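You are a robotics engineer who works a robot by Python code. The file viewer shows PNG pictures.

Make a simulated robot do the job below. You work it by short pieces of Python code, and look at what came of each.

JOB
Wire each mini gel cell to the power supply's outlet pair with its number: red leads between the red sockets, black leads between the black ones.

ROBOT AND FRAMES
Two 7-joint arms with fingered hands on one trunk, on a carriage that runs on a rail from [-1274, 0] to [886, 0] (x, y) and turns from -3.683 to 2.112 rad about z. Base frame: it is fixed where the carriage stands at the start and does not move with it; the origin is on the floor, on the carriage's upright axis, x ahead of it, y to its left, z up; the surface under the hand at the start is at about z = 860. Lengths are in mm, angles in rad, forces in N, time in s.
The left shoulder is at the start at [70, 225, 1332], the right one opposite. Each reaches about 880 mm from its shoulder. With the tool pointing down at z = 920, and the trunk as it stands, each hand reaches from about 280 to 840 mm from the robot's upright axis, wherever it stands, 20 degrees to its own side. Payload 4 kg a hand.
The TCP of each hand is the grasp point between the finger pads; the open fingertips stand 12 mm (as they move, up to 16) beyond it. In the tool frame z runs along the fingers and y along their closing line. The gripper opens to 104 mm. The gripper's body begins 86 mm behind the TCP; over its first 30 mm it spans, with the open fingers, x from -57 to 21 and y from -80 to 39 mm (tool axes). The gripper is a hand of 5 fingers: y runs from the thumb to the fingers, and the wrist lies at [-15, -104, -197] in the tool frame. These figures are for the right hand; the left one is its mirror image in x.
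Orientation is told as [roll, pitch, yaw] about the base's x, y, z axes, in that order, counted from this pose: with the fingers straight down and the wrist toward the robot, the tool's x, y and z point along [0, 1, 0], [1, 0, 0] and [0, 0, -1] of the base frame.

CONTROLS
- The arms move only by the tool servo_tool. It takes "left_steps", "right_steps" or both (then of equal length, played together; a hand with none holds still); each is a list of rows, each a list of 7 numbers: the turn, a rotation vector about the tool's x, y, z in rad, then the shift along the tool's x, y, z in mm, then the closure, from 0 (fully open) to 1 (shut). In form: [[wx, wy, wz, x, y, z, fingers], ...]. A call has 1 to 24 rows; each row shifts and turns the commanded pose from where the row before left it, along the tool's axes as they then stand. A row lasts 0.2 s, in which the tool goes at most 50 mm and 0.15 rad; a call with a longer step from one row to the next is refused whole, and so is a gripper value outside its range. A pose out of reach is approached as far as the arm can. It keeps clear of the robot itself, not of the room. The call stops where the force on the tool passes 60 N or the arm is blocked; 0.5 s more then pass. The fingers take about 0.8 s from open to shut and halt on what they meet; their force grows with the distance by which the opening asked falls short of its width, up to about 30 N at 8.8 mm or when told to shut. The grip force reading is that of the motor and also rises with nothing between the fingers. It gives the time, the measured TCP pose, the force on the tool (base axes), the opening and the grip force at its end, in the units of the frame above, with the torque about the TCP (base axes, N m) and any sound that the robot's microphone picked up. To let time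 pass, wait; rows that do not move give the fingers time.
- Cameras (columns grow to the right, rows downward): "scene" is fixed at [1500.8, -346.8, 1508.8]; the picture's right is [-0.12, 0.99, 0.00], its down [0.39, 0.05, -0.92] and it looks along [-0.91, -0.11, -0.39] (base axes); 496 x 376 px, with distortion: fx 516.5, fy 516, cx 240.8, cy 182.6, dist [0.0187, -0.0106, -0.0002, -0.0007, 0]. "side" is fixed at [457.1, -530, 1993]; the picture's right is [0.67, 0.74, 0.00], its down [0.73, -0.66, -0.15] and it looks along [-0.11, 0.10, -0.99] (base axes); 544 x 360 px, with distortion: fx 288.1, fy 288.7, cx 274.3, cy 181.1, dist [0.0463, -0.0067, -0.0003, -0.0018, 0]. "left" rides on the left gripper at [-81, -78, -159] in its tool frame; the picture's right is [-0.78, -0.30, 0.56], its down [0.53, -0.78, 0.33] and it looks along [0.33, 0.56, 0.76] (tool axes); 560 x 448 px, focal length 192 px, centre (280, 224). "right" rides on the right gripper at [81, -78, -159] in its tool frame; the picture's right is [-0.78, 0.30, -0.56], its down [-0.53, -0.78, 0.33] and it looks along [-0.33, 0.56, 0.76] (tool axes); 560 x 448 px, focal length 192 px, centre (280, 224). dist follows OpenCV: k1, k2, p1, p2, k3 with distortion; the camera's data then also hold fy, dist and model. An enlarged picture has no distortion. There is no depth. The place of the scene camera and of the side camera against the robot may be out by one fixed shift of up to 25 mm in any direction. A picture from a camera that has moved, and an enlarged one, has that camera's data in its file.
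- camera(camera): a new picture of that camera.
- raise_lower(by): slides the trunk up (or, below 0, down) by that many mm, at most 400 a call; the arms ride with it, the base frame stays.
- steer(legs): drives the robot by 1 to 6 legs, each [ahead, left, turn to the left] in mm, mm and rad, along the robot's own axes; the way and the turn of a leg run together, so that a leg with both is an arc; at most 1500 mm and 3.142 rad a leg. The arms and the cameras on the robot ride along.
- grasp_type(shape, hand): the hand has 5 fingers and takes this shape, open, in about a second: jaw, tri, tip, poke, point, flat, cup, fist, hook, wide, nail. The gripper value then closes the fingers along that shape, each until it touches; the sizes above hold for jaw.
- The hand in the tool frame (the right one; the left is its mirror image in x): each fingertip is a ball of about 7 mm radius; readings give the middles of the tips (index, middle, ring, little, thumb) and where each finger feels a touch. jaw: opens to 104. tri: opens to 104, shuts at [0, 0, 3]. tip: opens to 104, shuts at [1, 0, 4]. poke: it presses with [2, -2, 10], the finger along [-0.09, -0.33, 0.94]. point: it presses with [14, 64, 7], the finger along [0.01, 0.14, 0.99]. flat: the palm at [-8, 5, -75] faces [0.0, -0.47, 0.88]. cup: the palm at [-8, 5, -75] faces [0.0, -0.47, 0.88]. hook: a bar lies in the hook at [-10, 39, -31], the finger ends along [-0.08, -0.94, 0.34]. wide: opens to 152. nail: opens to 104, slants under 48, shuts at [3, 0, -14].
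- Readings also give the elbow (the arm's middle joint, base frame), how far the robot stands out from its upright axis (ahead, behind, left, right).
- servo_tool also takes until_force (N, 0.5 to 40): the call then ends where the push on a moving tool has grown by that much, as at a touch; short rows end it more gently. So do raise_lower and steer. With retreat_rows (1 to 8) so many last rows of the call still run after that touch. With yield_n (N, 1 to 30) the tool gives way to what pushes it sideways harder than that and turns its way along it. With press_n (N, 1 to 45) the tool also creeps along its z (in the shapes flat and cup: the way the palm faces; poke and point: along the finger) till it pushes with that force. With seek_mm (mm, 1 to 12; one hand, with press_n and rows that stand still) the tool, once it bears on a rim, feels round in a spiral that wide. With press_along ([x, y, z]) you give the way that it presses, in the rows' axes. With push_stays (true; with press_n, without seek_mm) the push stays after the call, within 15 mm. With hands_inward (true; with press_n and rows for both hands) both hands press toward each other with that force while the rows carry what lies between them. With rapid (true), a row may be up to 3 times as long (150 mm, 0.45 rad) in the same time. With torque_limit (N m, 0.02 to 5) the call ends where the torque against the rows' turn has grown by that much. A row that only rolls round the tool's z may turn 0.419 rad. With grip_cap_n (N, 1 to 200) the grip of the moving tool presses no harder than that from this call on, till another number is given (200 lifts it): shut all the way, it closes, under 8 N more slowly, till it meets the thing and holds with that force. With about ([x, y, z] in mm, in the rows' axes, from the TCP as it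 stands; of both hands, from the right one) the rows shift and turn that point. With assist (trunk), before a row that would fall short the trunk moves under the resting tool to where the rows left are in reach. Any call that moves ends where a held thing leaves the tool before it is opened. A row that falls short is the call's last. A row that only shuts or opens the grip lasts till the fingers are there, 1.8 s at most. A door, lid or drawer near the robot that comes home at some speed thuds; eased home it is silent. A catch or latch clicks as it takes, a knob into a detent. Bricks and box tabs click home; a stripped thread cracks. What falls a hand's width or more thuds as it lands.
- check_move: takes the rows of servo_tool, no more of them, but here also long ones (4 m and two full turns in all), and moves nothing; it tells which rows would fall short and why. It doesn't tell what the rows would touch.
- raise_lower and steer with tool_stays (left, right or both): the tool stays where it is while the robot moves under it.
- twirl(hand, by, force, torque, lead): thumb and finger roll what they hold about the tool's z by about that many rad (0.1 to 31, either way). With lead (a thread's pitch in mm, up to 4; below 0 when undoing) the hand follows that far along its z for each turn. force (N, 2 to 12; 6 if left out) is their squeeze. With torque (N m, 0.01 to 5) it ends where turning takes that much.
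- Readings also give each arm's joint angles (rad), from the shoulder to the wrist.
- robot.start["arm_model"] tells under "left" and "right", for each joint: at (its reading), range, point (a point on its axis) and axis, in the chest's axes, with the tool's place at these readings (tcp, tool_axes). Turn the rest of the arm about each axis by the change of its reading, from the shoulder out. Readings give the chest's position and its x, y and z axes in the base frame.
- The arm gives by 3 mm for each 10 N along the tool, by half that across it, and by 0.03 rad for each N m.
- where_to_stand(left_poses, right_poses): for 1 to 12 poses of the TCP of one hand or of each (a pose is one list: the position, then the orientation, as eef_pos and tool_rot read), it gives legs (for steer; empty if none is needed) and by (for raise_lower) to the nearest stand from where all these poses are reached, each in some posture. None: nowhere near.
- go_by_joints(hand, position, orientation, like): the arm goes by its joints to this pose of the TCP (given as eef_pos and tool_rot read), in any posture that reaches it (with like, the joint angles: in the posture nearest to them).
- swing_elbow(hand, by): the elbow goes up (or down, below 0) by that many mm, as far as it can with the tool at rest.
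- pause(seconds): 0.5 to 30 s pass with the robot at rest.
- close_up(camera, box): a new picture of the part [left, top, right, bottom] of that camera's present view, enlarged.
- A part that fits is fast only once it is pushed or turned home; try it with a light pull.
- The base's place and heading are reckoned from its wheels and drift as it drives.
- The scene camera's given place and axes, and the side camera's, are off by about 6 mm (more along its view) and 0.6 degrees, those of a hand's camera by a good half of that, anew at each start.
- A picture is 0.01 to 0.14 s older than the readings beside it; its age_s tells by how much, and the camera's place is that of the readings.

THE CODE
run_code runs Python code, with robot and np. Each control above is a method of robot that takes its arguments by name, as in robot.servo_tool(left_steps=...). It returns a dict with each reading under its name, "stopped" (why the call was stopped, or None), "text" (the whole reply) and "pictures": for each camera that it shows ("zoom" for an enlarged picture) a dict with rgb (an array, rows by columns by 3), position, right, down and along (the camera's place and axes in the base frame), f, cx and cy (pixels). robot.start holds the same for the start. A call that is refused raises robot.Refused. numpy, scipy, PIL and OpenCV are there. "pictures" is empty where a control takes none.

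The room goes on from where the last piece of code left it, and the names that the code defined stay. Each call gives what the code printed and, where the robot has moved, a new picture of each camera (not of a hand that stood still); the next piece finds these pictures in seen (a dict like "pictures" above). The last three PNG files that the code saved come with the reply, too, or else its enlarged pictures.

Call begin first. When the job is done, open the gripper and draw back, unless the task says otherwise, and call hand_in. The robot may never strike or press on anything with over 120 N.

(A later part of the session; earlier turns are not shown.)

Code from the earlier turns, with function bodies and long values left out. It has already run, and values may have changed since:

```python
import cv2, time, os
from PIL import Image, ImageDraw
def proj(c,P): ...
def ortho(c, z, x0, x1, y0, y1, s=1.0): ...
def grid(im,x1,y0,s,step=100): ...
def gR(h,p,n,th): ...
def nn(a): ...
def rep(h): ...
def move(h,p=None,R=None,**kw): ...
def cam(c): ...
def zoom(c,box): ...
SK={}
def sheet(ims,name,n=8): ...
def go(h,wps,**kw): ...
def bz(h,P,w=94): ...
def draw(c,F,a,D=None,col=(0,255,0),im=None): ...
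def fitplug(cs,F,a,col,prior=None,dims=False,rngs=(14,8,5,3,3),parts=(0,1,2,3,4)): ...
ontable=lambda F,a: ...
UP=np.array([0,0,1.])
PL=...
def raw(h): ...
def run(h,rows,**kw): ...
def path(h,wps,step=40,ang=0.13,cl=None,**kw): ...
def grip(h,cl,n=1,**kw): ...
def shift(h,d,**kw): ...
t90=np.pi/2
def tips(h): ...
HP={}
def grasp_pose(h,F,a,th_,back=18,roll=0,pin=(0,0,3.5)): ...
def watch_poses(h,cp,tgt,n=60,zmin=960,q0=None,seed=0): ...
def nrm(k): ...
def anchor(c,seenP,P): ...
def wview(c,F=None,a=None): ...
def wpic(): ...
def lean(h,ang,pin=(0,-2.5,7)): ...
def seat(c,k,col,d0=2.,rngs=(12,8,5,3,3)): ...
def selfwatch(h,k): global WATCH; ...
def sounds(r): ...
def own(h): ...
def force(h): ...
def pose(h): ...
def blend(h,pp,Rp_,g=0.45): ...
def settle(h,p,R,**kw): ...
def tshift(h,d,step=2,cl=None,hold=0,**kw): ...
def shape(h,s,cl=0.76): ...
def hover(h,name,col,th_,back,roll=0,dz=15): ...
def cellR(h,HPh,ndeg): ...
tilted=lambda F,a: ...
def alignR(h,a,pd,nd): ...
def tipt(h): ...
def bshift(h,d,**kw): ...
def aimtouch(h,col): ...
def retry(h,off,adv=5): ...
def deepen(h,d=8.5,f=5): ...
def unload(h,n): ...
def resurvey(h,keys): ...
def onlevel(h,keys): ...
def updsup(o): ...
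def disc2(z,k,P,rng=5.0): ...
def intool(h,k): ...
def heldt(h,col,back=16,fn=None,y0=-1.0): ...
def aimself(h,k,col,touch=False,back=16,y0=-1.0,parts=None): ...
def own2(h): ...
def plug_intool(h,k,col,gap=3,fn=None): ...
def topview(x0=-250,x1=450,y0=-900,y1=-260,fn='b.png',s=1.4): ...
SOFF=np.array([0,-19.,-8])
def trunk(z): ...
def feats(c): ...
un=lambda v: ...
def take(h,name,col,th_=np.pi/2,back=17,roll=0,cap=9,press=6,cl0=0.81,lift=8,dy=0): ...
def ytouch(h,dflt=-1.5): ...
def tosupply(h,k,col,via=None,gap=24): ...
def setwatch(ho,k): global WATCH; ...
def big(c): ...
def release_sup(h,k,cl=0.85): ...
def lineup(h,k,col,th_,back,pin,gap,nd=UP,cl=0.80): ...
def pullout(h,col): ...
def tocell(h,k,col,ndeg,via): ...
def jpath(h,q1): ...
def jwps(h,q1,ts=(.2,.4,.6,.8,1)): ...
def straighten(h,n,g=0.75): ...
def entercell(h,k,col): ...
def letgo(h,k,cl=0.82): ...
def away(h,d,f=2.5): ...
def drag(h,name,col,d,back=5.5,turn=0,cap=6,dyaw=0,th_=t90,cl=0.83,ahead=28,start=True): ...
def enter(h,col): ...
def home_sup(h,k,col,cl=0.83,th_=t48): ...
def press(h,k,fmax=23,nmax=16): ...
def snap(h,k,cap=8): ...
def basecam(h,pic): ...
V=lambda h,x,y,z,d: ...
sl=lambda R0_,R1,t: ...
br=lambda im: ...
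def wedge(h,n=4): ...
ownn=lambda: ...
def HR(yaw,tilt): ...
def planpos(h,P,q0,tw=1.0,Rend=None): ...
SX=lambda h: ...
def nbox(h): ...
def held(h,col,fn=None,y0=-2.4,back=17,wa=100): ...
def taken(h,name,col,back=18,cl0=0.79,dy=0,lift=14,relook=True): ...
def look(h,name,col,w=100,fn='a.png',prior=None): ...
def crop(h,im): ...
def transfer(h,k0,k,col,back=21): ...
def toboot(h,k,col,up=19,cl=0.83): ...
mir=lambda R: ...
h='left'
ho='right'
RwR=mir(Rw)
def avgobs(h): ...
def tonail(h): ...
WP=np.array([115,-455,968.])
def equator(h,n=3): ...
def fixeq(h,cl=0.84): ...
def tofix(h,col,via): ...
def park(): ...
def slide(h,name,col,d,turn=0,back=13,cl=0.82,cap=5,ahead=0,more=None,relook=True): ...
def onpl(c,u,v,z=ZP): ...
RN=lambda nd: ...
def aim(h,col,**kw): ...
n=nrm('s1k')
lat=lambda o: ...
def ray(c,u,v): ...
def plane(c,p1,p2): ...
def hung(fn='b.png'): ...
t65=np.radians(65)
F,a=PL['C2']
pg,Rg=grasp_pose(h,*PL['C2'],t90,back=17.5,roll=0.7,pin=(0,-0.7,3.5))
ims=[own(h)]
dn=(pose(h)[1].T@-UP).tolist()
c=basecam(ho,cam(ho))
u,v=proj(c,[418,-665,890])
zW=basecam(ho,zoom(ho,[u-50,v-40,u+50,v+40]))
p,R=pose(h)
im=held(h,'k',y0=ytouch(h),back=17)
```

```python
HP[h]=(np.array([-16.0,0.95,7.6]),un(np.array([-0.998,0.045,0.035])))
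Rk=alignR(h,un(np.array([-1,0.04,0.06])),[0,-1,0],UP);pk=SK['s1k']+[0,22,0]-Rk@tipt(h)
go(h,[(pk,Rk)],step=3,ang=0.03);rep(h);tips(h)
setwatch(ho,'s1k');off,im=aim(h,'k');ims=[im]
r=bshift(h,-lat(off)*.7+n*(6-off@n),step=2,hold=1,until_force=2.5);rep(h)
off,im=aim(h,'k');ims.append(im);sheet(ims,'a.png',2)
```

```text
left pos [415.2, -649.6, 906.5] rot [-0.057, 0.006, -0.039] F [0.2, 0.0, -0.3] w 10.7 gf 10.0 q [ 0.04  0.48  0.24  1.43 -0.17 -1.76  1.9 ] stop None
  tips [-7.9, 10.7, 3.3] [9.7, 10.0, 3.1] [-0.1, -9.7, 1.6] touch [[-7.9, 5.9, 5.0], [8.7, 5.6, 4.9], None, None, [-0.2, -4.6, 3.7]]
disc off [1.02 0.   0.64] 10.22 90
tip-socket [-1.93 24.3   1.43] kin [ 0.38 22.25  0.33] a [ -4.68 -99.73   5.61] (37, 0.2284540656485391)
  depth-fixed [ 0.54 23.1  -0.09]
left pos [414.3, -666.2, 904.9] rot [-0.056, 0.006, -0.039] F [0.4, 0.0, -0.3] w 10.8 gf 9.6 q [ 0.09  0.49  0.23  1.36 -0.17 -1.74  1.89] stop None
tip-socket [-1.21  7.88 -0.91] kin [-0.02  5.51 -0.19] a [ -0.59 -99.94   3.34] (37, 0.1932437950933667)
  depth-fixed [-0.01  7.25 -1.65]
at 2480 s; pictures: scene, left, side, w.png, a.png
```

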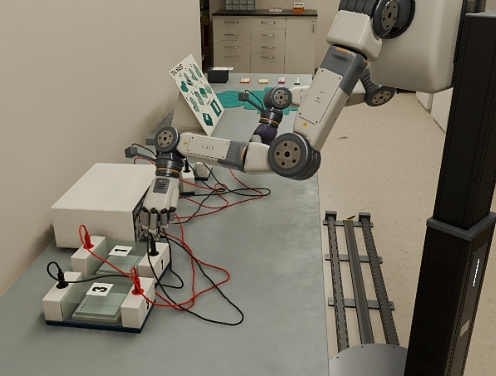

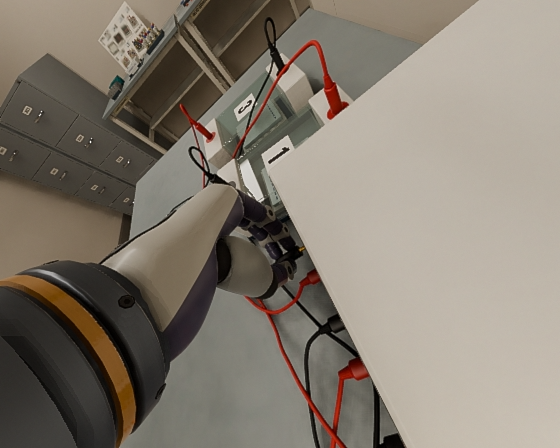

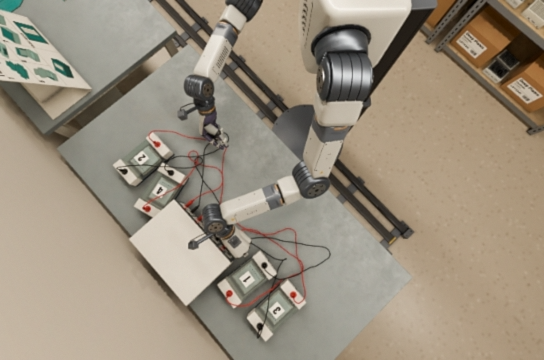

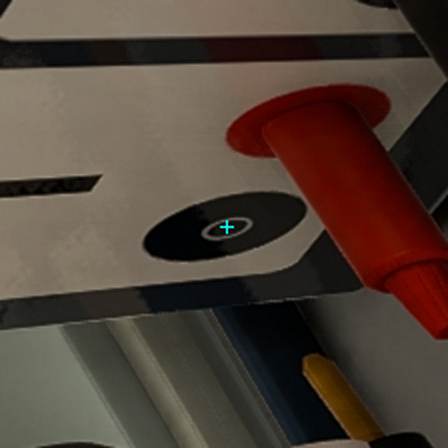

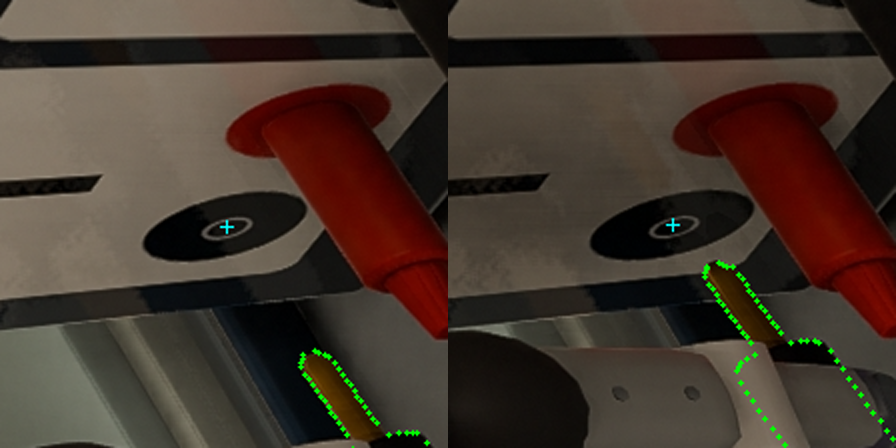

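```python
bshift(h,[0.3,-1.5,1.7],hold=2);off,im=aim(h,'k');ims=[im]
if np.linalg.norm(lat(off))>0.9:
    bshift(h,-lat(off)*.75,hold=2);off,im=aim(h,'k');ims=[im]
r=bshift(h,-n*(off@n+9),step=1,until_force=2.8);rep(h);tips(h);p,R=raw(h);dep=-(p+R@tipt(h)-SK['s1k'])@n;print('dep',dep)
sheet(ims+[big(wpic())],'a.png',2)
```

```text
tip-socket [ 0.41  7.07 -2.08] kin [0.35 5.96 0.4 ] a [  0.6  -99.97   2.25] (1, 0.048983703246688895)
  depth-fixed [-0.2   7.39 -1.7 ]
tip-socket [0.11 5.87 1.1 ] kin [0.11 5.87 1.1 ] a [  0.62 -99.98   2.07] (0, nan)
  depth-fixed [0.11 5.87 1.1 ]
left pos [414.7, -682.0, 906.3] rot [-0.056, 0.006, -0.039] F [-0.8, 0.6, -0.2] w 0.0 gf 9.7 q [ 0.14  0.5   0.22  1.29 -0.18 -1.72  1.87] stop None
  tips [-8.6, 3.8, 4.7] [9.4, 3.1, 3.7] [-0.1, -4.1, 3.4] touch None
dep 9.842680697042283
at 2488 s; pictures: scene, left, side, a.png
```

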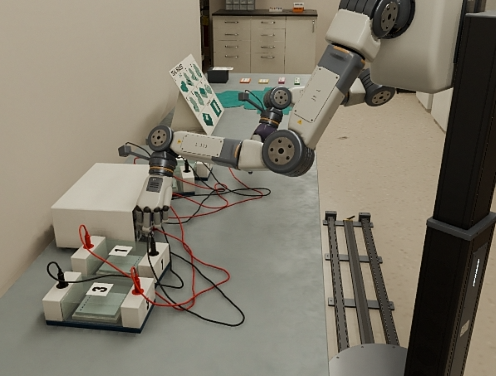

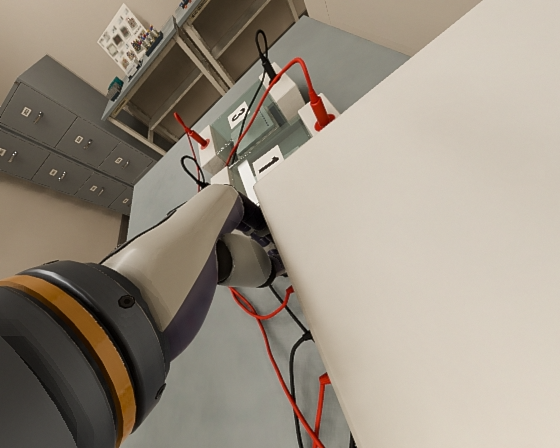

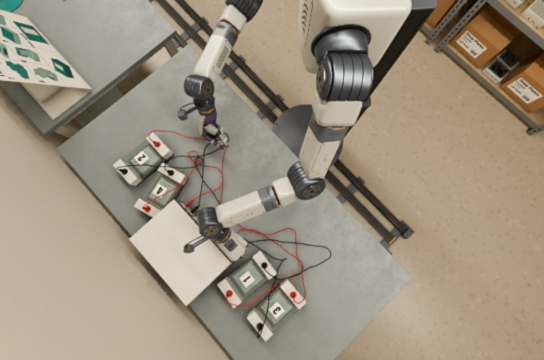

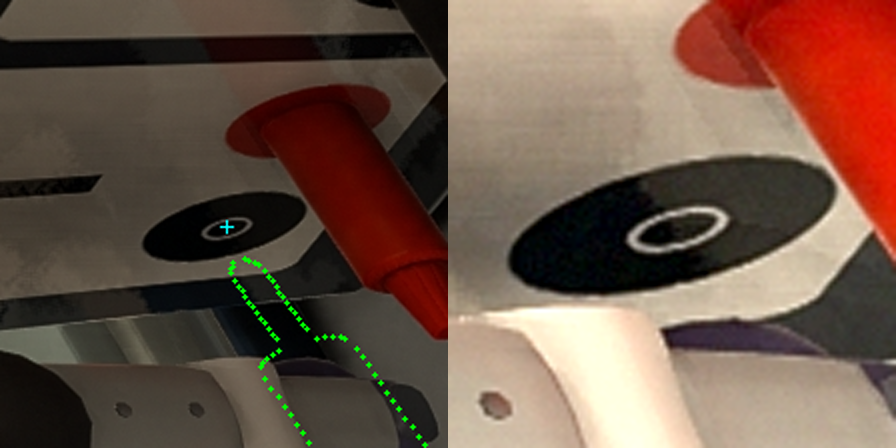

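```python
away(h,[0,25,30]);away(h,[0,30,30]);rep(h)
c=basecam(ho,cam(ho));u,v=proj(c,[418,-660,870]);zW=basecam(ho,zoom(ho,[u-65,v-52,u+65,v+52]));Image.fromarray(zW['rgb']).save('b.png')
o=ortho(zW,865,330,520,-730,-560,4);grid(o,520,-730,4).save('a.png')
```

```text
left pos [416.3, -625.5, 966.1] rot [-0.056, 0.006, -0.039] F [-0.2, -0.7, -1.2] w 0.0 gf 10.0 q [-0.03  0.48  0.3   1.68 -0.17 -1.95  1.83] stop None
at 2497 s; pictures: scene, left, side, b.png, a.png
```

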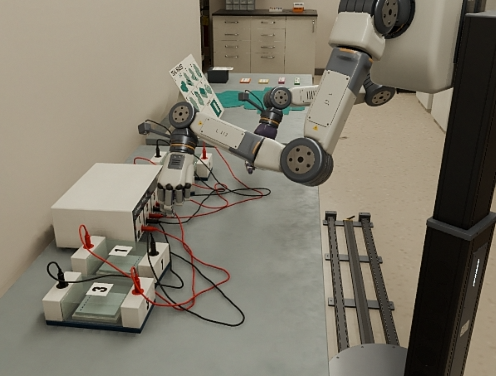

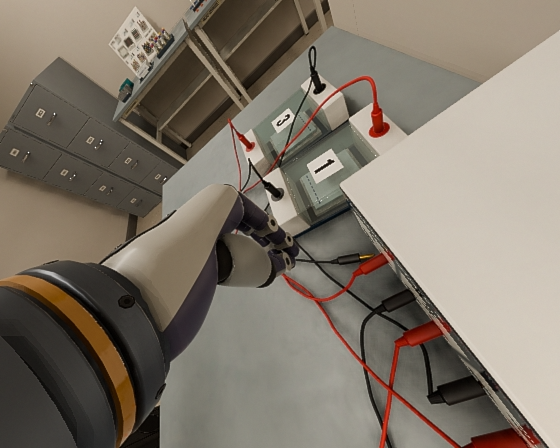

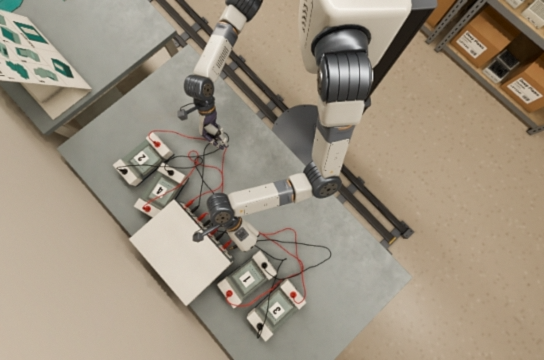

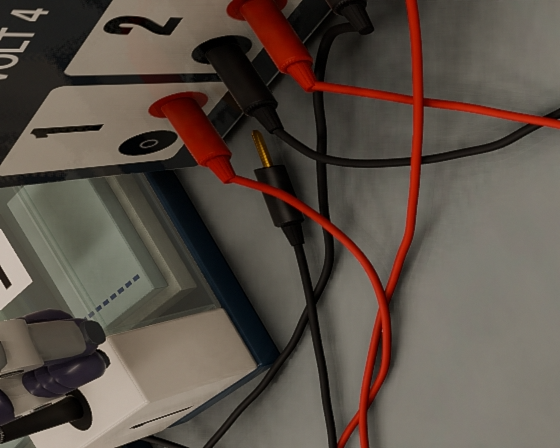

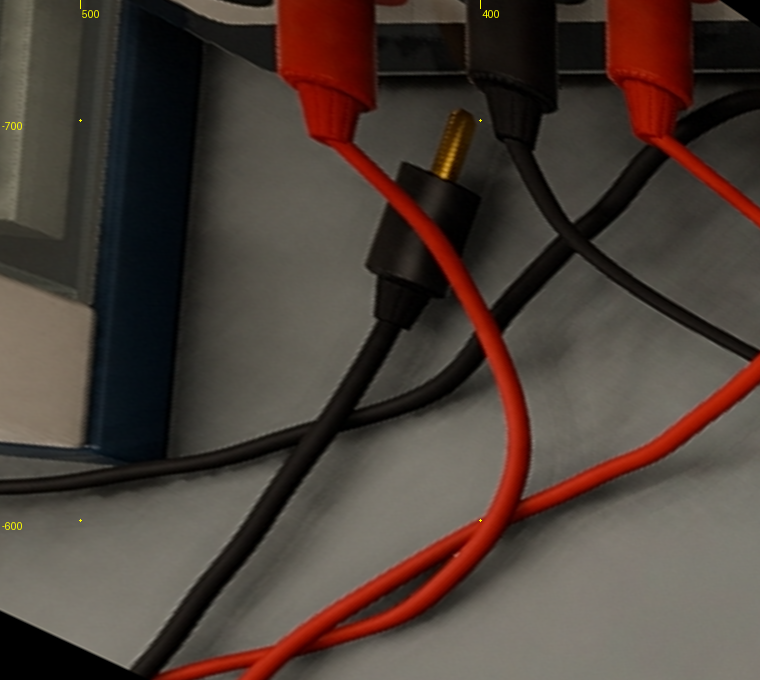

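```python
go(h,[(np.array([400,-590,975.]),gR(h,nn(256),UP,t65))],step=12,ang=0.08);shape(h,'tip',0.83)
Fw=onpl(zW,268,168);Rw_=onpl(zW,288,220)
F,a,_,q=fitplug([zW],Fw,un(Fw-Rw_),'k',prior=ontable,rngs=(12,8,5,3,3));print(F,a,q)
a[2]=0;PL['C2']=(F+[-2.5,-1.3,0],un(a));look(h,'C2','k',fn='c.png')
c=basecam(ho,cam(ho));u,v=proj(c,[470,-540,865]);zz=basecam(ho,zoom(ho,[max(u-110,0),v-100,max(u-110,0)+250,v+100]))
o=ortho(zz,862,280,720,-720,-360,2.2);grid(o,720,-720,2.2).save('a.png')
topview(250,800,-760,-300,'b.png',1.6);
```

```text
[ 408.65 -684.46  865.5 ] [-0.33 -0.95  0.  ] (77, 0.20218610056012576)
C2 [ 406.84 -685.37  865.5 ] [-33.   -94.4    0.06] (82, 0.4181894795261616)
at 2504 s; pictures: scene, left, side, c.png, a.png, b.png
```

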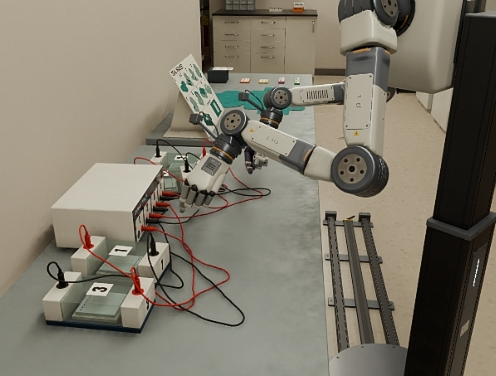

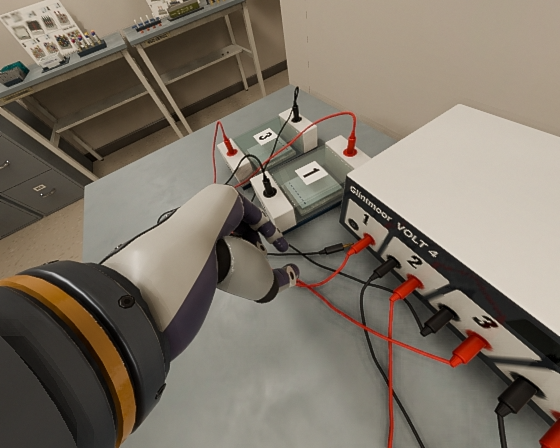

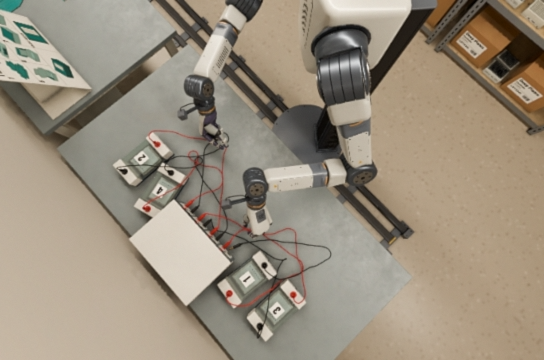

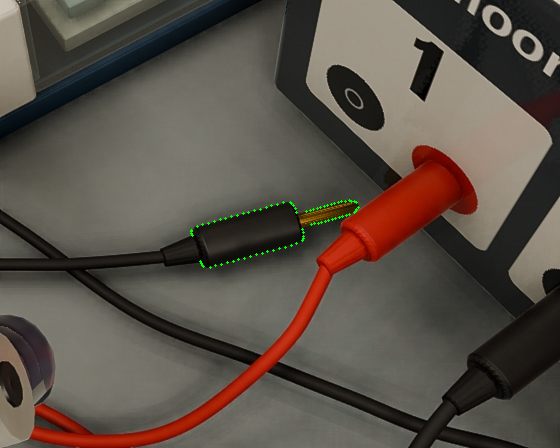

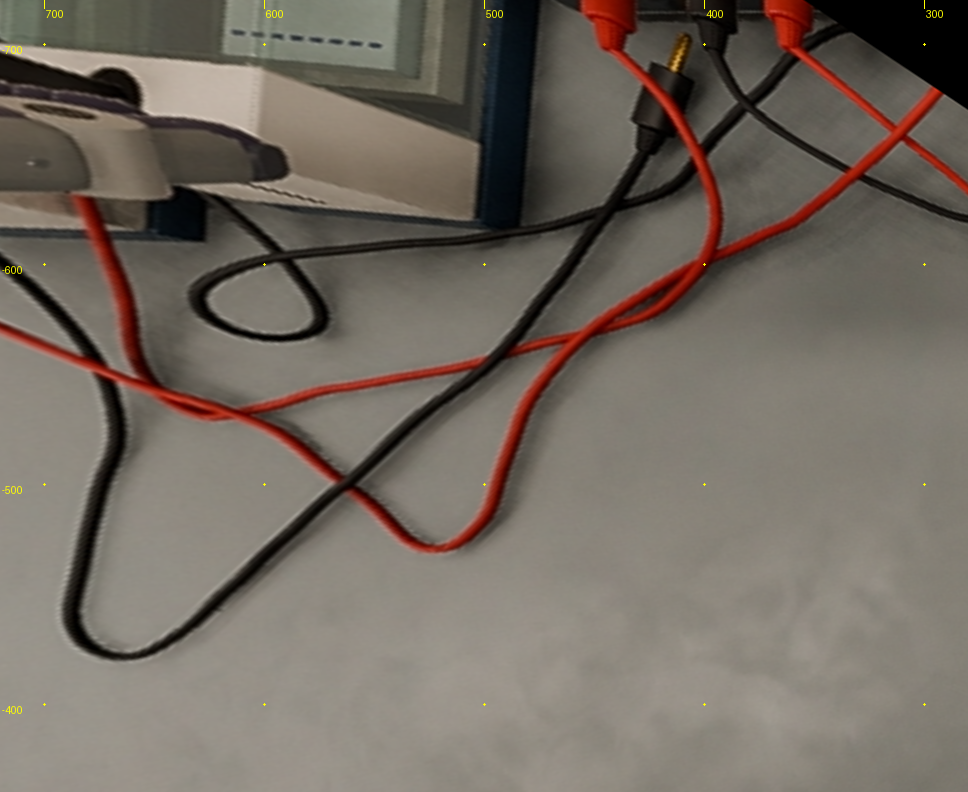

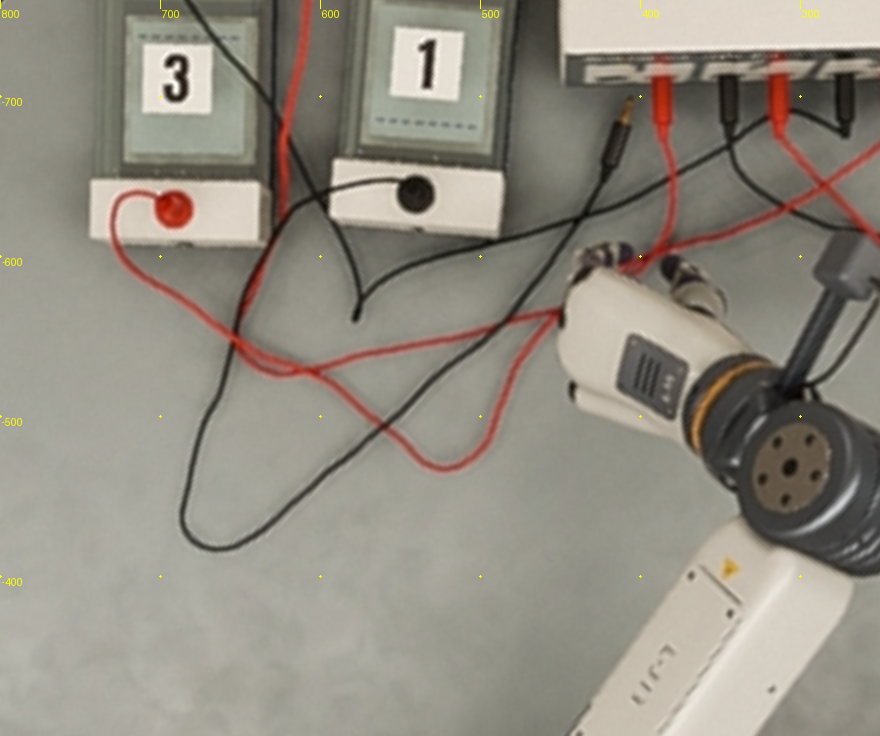

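```python
F2,aC=PL['C2'];Rg=gR(h,nn(253),UP,t65);pinv=np.array([-0.5,-1.0,3.5]);pg=F2-17*aC-Rg@pinv;print(pg)
go(h,[(pg-aC*22+[4,0,55],Rg)],step=10,ang=0.06,cl=0.83)
settle(h,pg-aC*20+[2,0,16],Rg,step=3,until_force=2.5)
settle(h,pg-aC*10+[0,0,8],Rg,step=2,until_force=2.5);settle(h,pg+[0,0,7],Rg,step=2,until_force=2.5);ims=[own(h)]
r=move(h,pg+[0,0,-3],Rg,step=1.2,until_force=2.5);rep(h);tips(h);ims.append(own(h))
sheet(ims,'a.png',2)
```

```text
[ 413.97 -667.77  868.46]
STOPPED stopped in row 5 (left hand): the force on the tool changed by as much as was asked; the commanded pose now lies on the row's line, as far along as the tool got
left pos [414.6, -667.3, 872.1] rot [-0.434, -0.006, -0.3] F [-0.3, -0.8, 1.4] w 18.9 gf 0.1 q [-0.2   0.43  0.25  1.52 -0.3  -1.21  2.06] stop stopped in row 5 (left hand): the force on the tool changed by as much as was asked; the commanded pose now lies on the row's line, as far along as the tool got
  tips [1.1, 15.9, 3.6] [8.1, -4.3, -47.0] [-0.3, -17.4, 3.6] touch [None, None, None, None, [5.8, -18.8, 11.2]]
at 2514 s; pictures: scene, left, side, a.png
```

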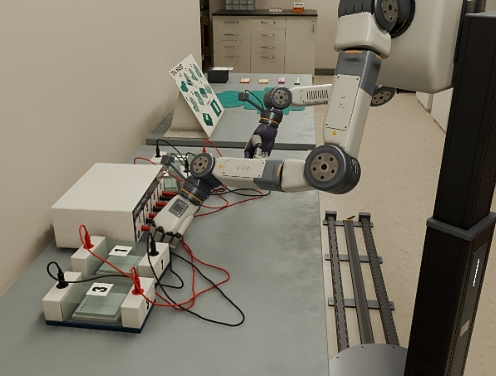

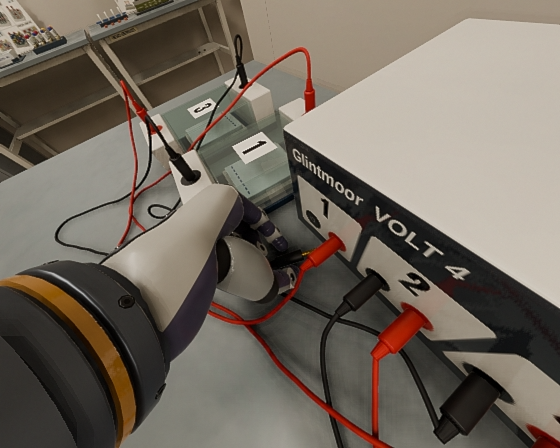

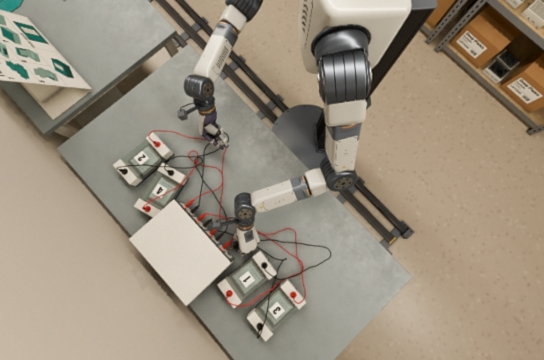

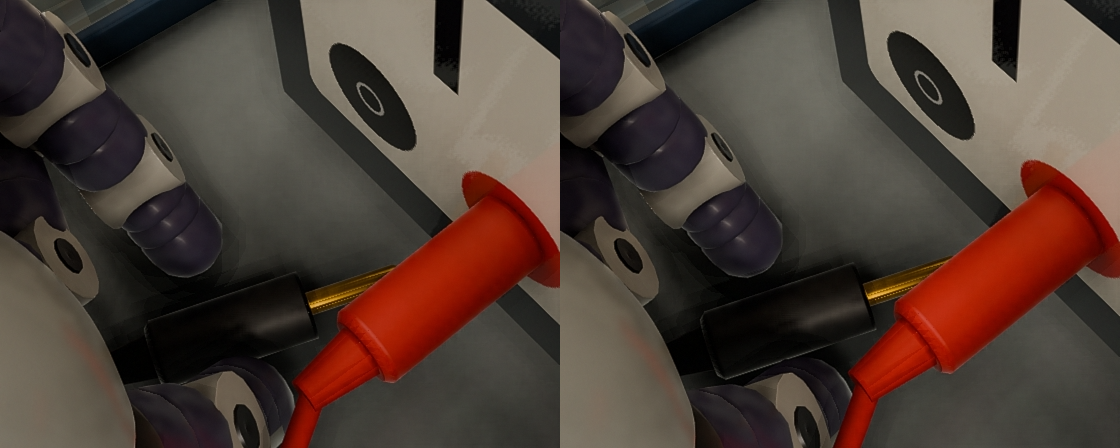

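```python
dn=(pose(h)[1].T@-UP).tolist()
r=run(h,[[0,0,0,0,0,0,1.0]]*4,press_n=2.5,press_along=dn,grip_cap_n=4.2);rep(h);tips(h);ims=[own(h)]
G=lambda x,y,z,d:(np.array([x,y,z],float),gR(h,nn(d),UP,t65))
r=path(h,[G(424,-652,874,256),G(430,-636,880,258),G(424,-592,882,252),G(398,-548,881,238),G(360,-512,874,218),G(350,-505,873,212)],step=12,ang=0.1);rep(h);tips(h);ims.append(own(h))
sheet(ims,'a.png',2)
```

```text
left pos [414.3, -667.6, 871.9] rot [-0.436, -0.005, -0.299] F [-0.25, 0.25, 2.29] w 8.2 gf 4.1 q [-0.2   0.43  0.25  1.52 -0.3  -1.21  2.06] stop None
  tips [-0.7, 11.4, 4.8] [7.8, -3.9, -56.7] [0.0, -10.8, 2.9] touch [[-0.1, 6.3, 4.9], None, None, None, [1.2, -7.2, 6.6]]
STOPPED stopped in row 7 (left hand): the held thing left the tool; the commanded pose is now the measured one
left pos [427.3, -623.0, 879.1] rot [-0.433, 0.004, -0.233] F [0.2, 0.3, 0.0] w 0.0 gf 3.7 q [-0.32  0.36  0.3   1.66 -0.33 -1.28  2.08] stop stopped in row 7 (left hand): the held thing left the tool; the commanded pose is now the measured one
  tips [-1.2, 7.1, 4.5] [9.3, -3.3, -46.8] [0.2, -5.9, 4.0] touch None
at 2518 s; pictures: scene, left, side, a.png
```

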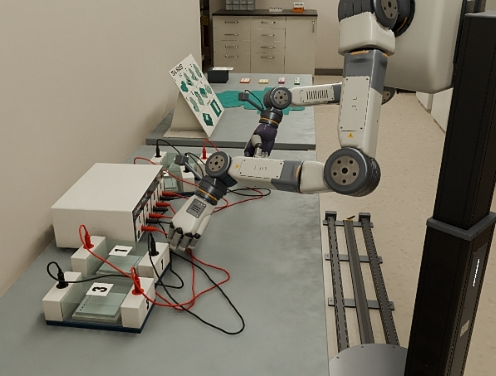

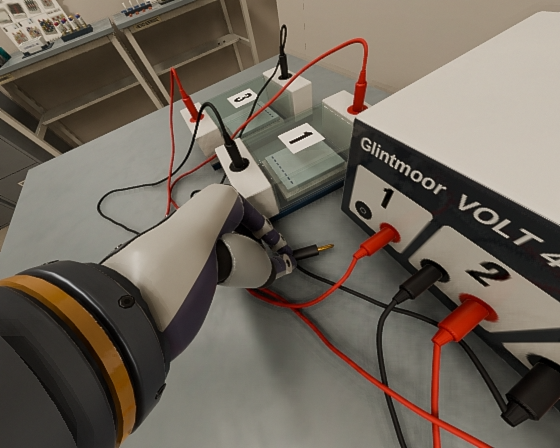

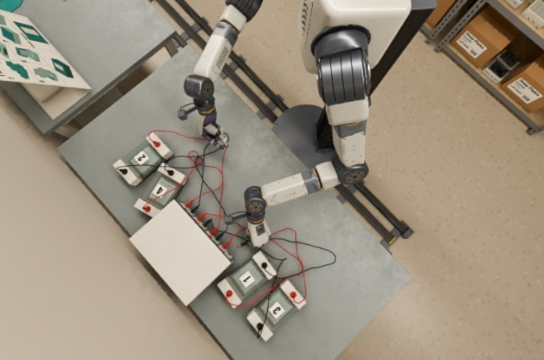

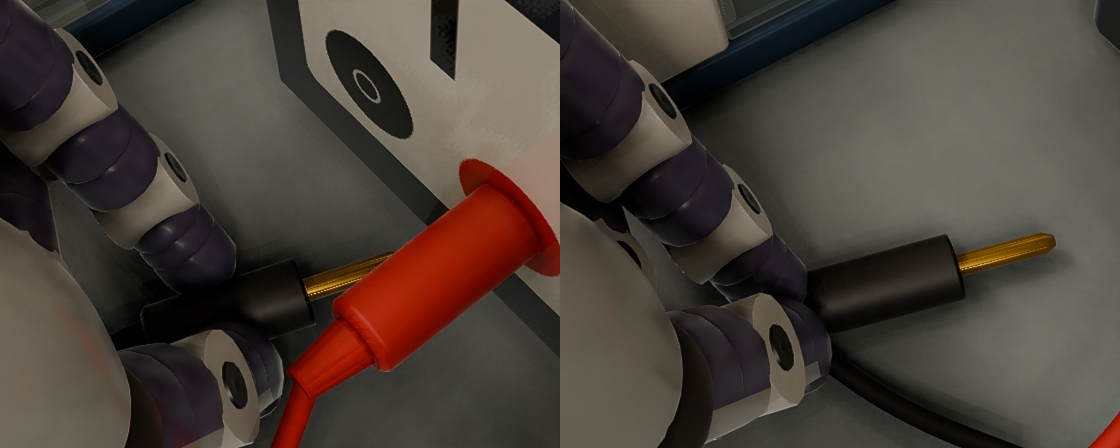

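```python
bshift(h,[0,3,22],step=4);grip(h,0.83,3);rep(h)
c=basecam(ho,cam(ho));u,v=proj(c,[430,-635,866]);zW=basecam(ho,zoom(ho,[u-45,v-36,u+45,v+36]))
zL=bz(h,np.array([428,-645,866.]),110)
F0=np.array([423.,-660,865.5]);a0=np.array(nn(256),float)
free=lambda F,a:[(F[2]-865.5)*1.0,a[2]*5]
F,a,_,q=fitplug([zL],F0,a0,'k',prior=ontable,rngs=(25,16,10,5,3,3));print('L',F,a,q)
Fr,ar,_,q=fitplug([zW],F+[2,1,0],a,'k',prior=ontable,rngs=(16,10,5,3,3));print('R',Fr,ar,q)
zW2=dict(zW);zW2['position']=zW['position']+(F-Fr)
F3,a3,_,q=fitplug([zL,zW2],F,a,'k',prior=free,rngs=(8,5,3,3));print('both',F3,a3,q)
sheet([draw(zL,F3,a3),draw(zW2,F3,a3)],'a.png',2)
o=ortho(zW2,862,370,490,-690,-570,6);grid(o,490,-690,6).save('b.png')
```

```text
left pos [427.9, -618.7, 900.4] rot [-0.433, 0.004, -0.233] F [-0.15, 0.01, -0.17] w 17.3 gf 0.1 q [-0.33  0.36  0.33  1.74 -0.3  -1.33  2.05] stop None
L [ 419.28 -656.83  865.49] [-0.33 -0.95  0.  ] (82, 0.6241742241455028)
R [ 421.63 -657.35  865.5 ] [-0.32 -0.95 -0.  ] (77, 0.37809162351122205)
both [ 419.3  -656.86  865.45] [-0.33 -0.94  0.  ] (159, 0.40924412084673245)
at 2521 s; pictures: scene, left, side, a.png, b.png
```

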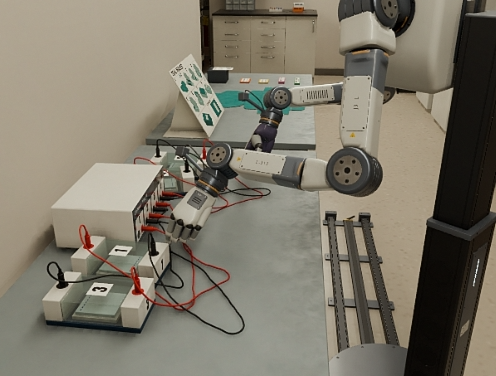

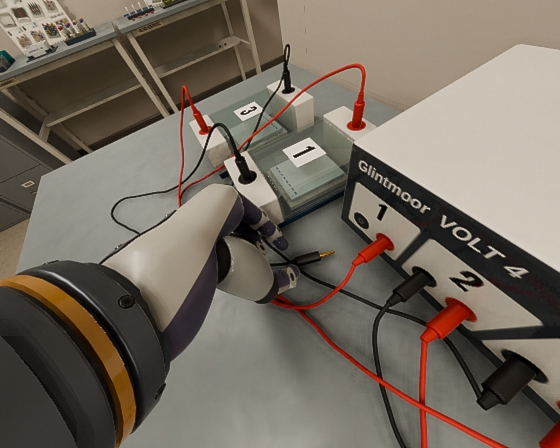

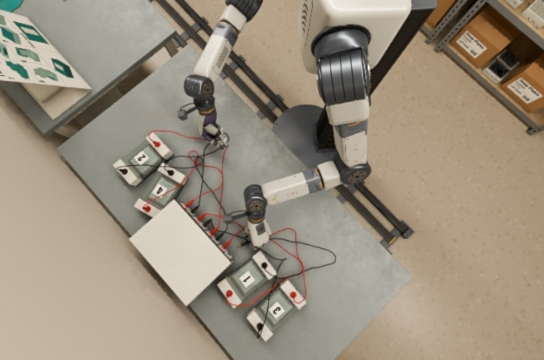

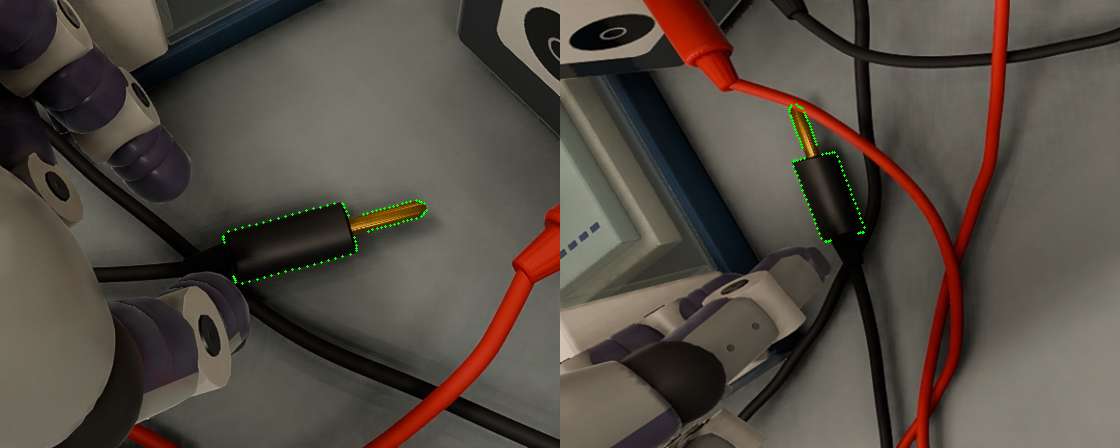

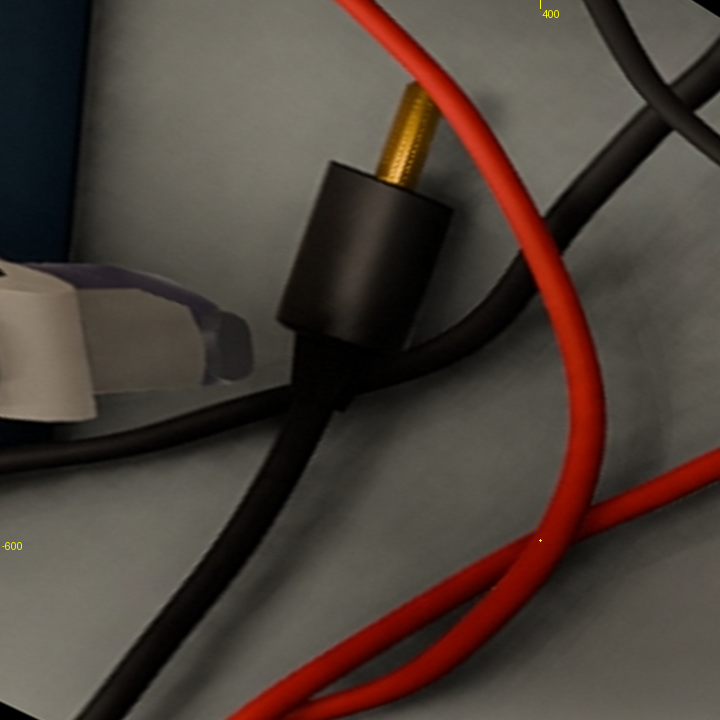

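```python
go(h,[(np.array([395,-585,960.]),gR(h,nn(250),UP,t65))],step=12,ang=0.08)
c=basecam(ho,cam(ho));u,v=proj(c,[490,-550,870]);zW=basecam(ho,zoom(ho,[u-70,v-70,u+105,v+70]));zW['position']=zW['position']+(F-Fr)
S=robot.close_up(camera='scene',box=[150,225,260,345])['pictures']['zoom']
T=zoom('side',[245,225,335,285])
Image.fromarray(zW['rgb']).save('a.png');Image.fromarray(S['rgb']).save('b.png');topview(380,760,-700,-350,'c.png',2.2)
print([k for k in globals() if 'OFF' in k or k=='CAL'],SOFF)
```

```text
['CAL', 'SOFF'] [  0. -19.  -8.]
at 2523 s; pictures: scene, left, side, a.png, b.png, c.png
```

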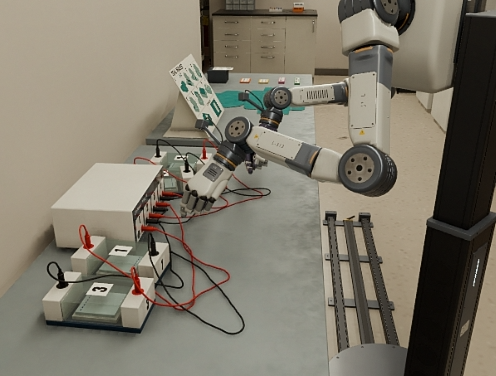

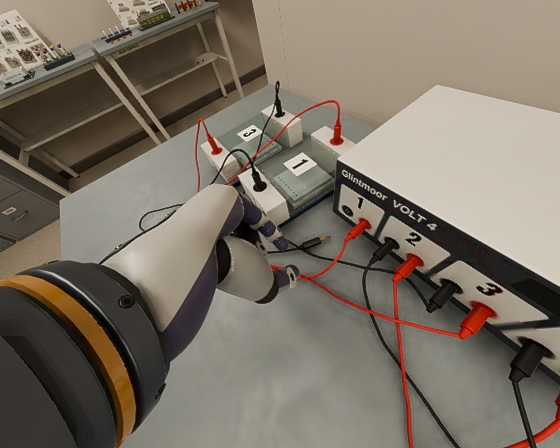

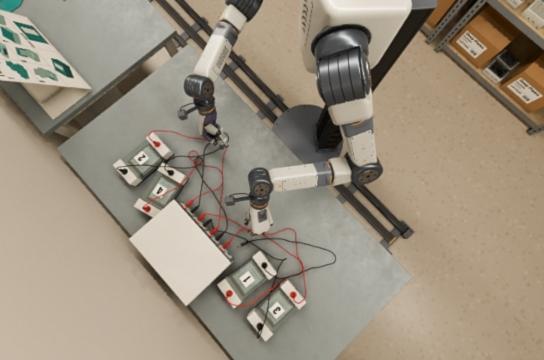

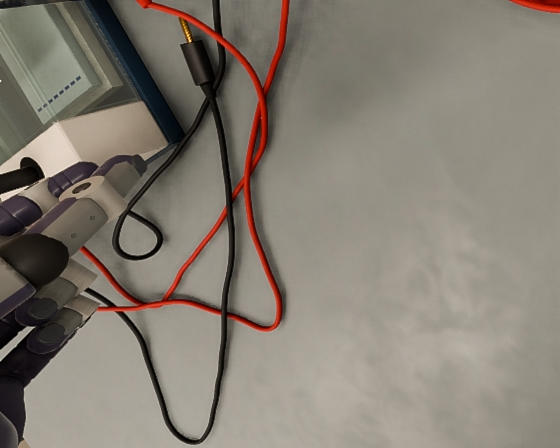

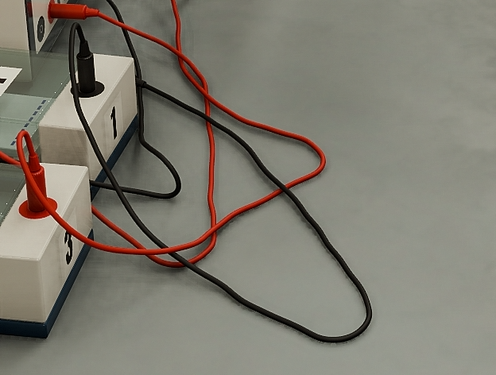

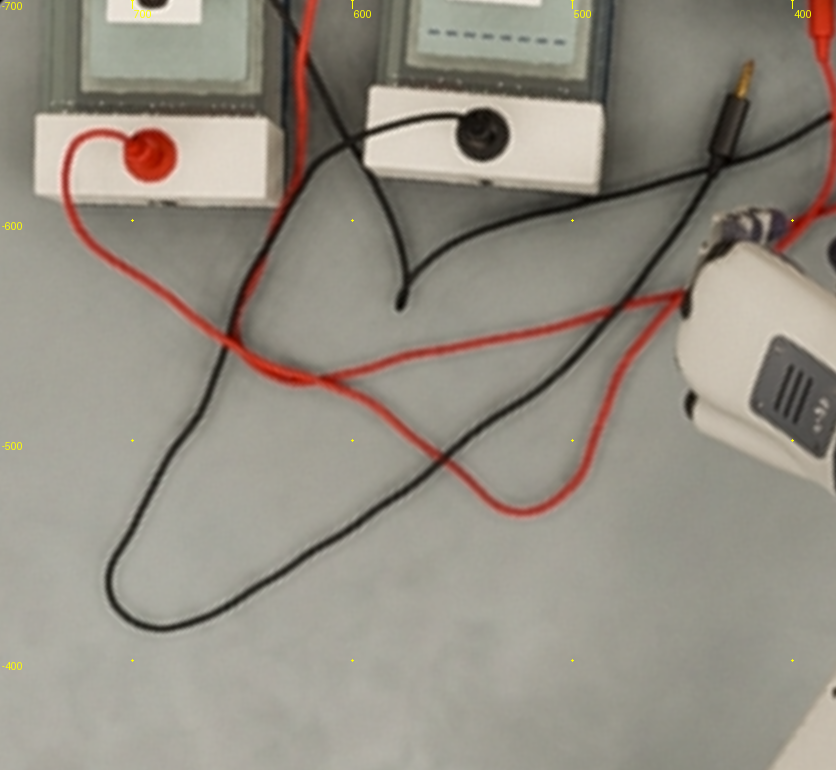

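```python
park()
go(h,[V(h,420,-520,985,225),V(h,440,-470,985,187)],step=18,ang=0.09);shape(h,'nail',0.79);rep(h);tips(h)
def sideview(w=70):
    c=cam('scene');c['position']=c['position']-SOFF;p,R=raw(h);u,v=proj(c,p+R@[0,0,-35]);z=zoom('scene',[u-w/2,v-w*.38,u+w/2,v+w*.38]);z['position']=z['position']-SOFF
    im=z['rgb'].copy()
    for yy in range(-60,61,10):
        for zz_ in range(-70,1,10):
            uu,vv=proj(z,p+R@[-2,yy,zz_]);cv2.circle(im,(int(round(uu)),int(round(vv))),2 if yy==0 else 1,(0,255,0) if zz_ else (255,255,0),-1)
    return im
a=sideview();grip(h,0.89,3);tips(h);b=sideview();sheet([cv2.resize(i,None,fx=1.6,fy=1.6,interpolation=cv2.INTER_CUBIC) for i in(a,b)],'a.png',2)
```

```text
left pos [439.7, -470.1, 986.7] rot [0.002, 0.002, -1.446] F [-0.04, -0.2, -0.08] w 21.3 gf 0.1 q [-1.07  0.47  0.57  2.3   0.2  -0.96  0.97] stop None
  tips [-2.6, 17.0, -14.3] [9.1, -3.8, -48.8] [-1.5, -19.6, -15.1] touch None
  tips [-2.9, 13.3, -13.0] [8.8, -3.8, -47.3] [-2.9, -13.9, -15.3] touch None
at 2533 s; pictures: scene, right, left, side, a.png
```

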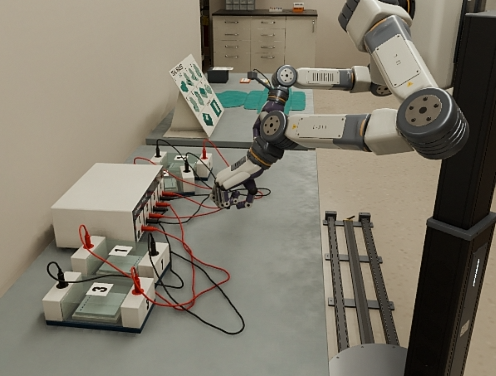

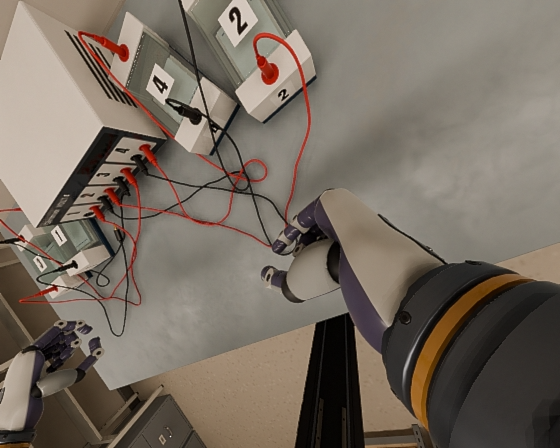

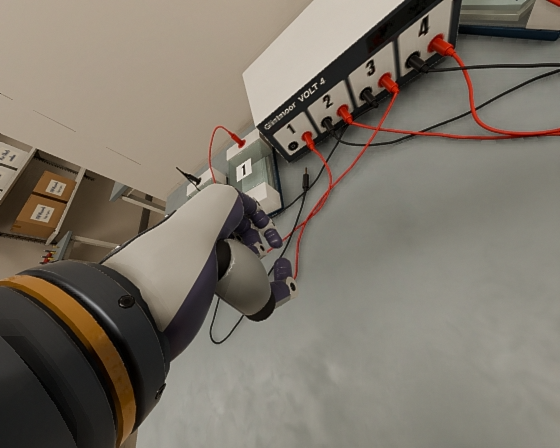

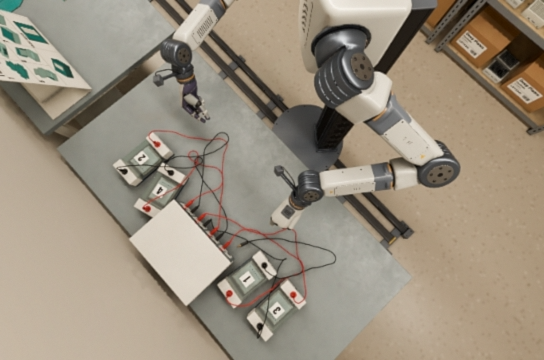

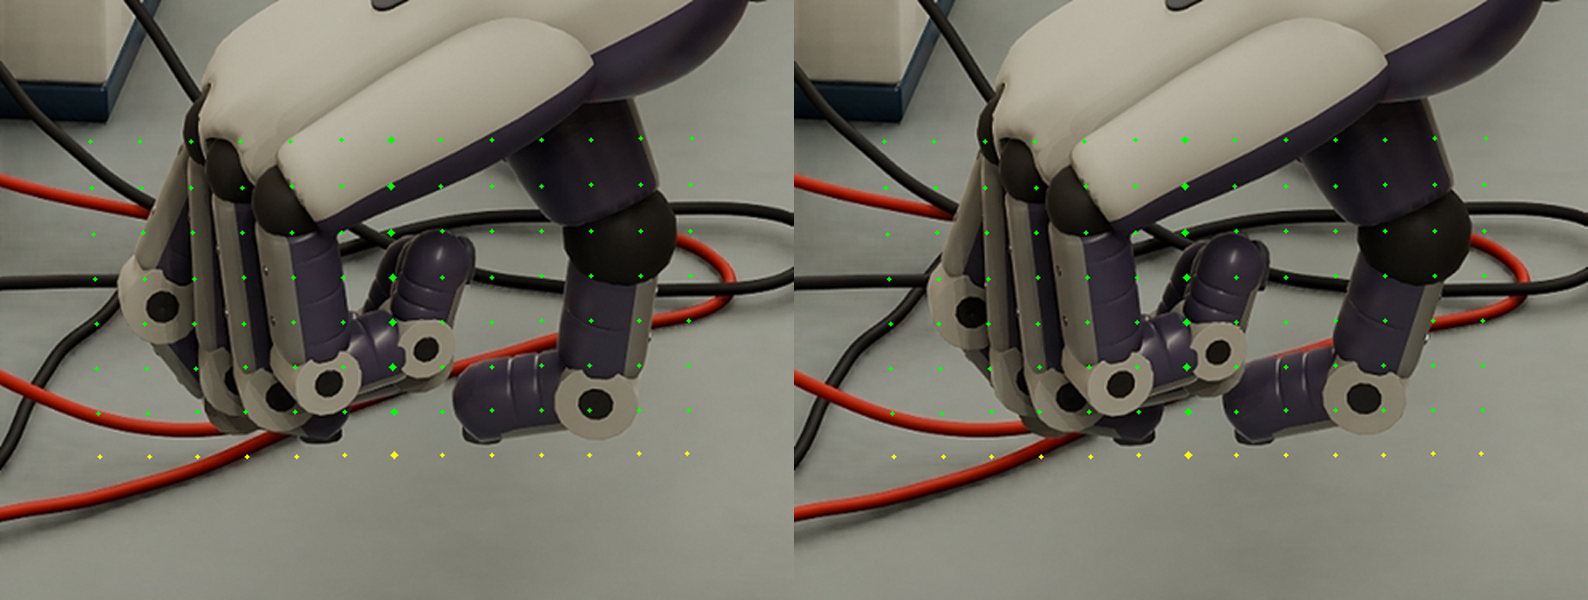

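```python
shape(h,'tri',0.83)
go(h,[V(h,425,-530,985,225),V(h,425,-600,965,255)],step=18,ang=0.09)
go(ho,[(WP+[-20,0,35],RwR),(WP,RwR)],step=25)
F2=np.array([419.3,-656.9,865.5]);aC=un(np.array([-0.33,-0.945,0]));PL['C2']=(F2,aC)
_,Rg=grasp_pose(h,F2,nn(254),t90,back=17.5,roll=0.7);pinv=np.array([0,-1.2,3.5]);pg=F2-17*aC-Rg@pinv;print(pg)
yv=Rg[:,1]
go(h,[(pg+aC*12+yv*1.5+[0,0,50],Rg)],step=10);settle(h,pg+aC*12+yv*1.5+[0,0,16],Rg,step=4,until_force=2.5);rep(h);tips(h);ims=[own(h)]
r=move(h,pg+aC*12+yv*1.5+[0,0,-4],Rg,step=1.4,until_force=2.5);rep(h);tips(h);ims.append(own(h))
c=basecam(ho,cam(ho));u,v=proj(c,[425,-640,880]);ims.append(zoom(ho,[u-50,v-40,u+50,v+40])['rgb']);sheet(ims,'a.png',3)
```

```text
[ 426.1  -641.19  868.99]
left pos [423.4, -652.8, 885.1] rot [-0.005, 0.011, -0.278] F [0.6, 0.8, -0.1] w 16.8 gf 0.0 q [ 0.03  0.36  0.39  1.41 -0.31 -1.57  1.56] stop None
  tips [-7.9, 14.5, 4.1] [9.4, 16.1, 3.5] [0.0, -16.9, 3.5] touch None
STOPPED stopped in row 13 (left hand): the force on the tool changed by as much as was asked; the commanded pose now lies on the row's line, as far along as the tool got
left pos [423.6, -651.9, 872.4] rot [-0.005, 0.011, -0.276] F [0.2, 0.4, -0.1] w 17.0 gf 0.1 q [ 0.03  0.36  0.39  1.37 -0.32 -1.54  1.58] stop stopped in row 13 (left hand): the force on the tool changed by as much as was asked; the commanded pose now lies on the row's line, as far along as the tool got
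  tips [-9.4, 16.4, 4.2] [9.4, 16.1, 3.5] [0.0, -16.9, 3.5] touch None
at 2549 s; pictures: scene, right, left, side, a.png
```

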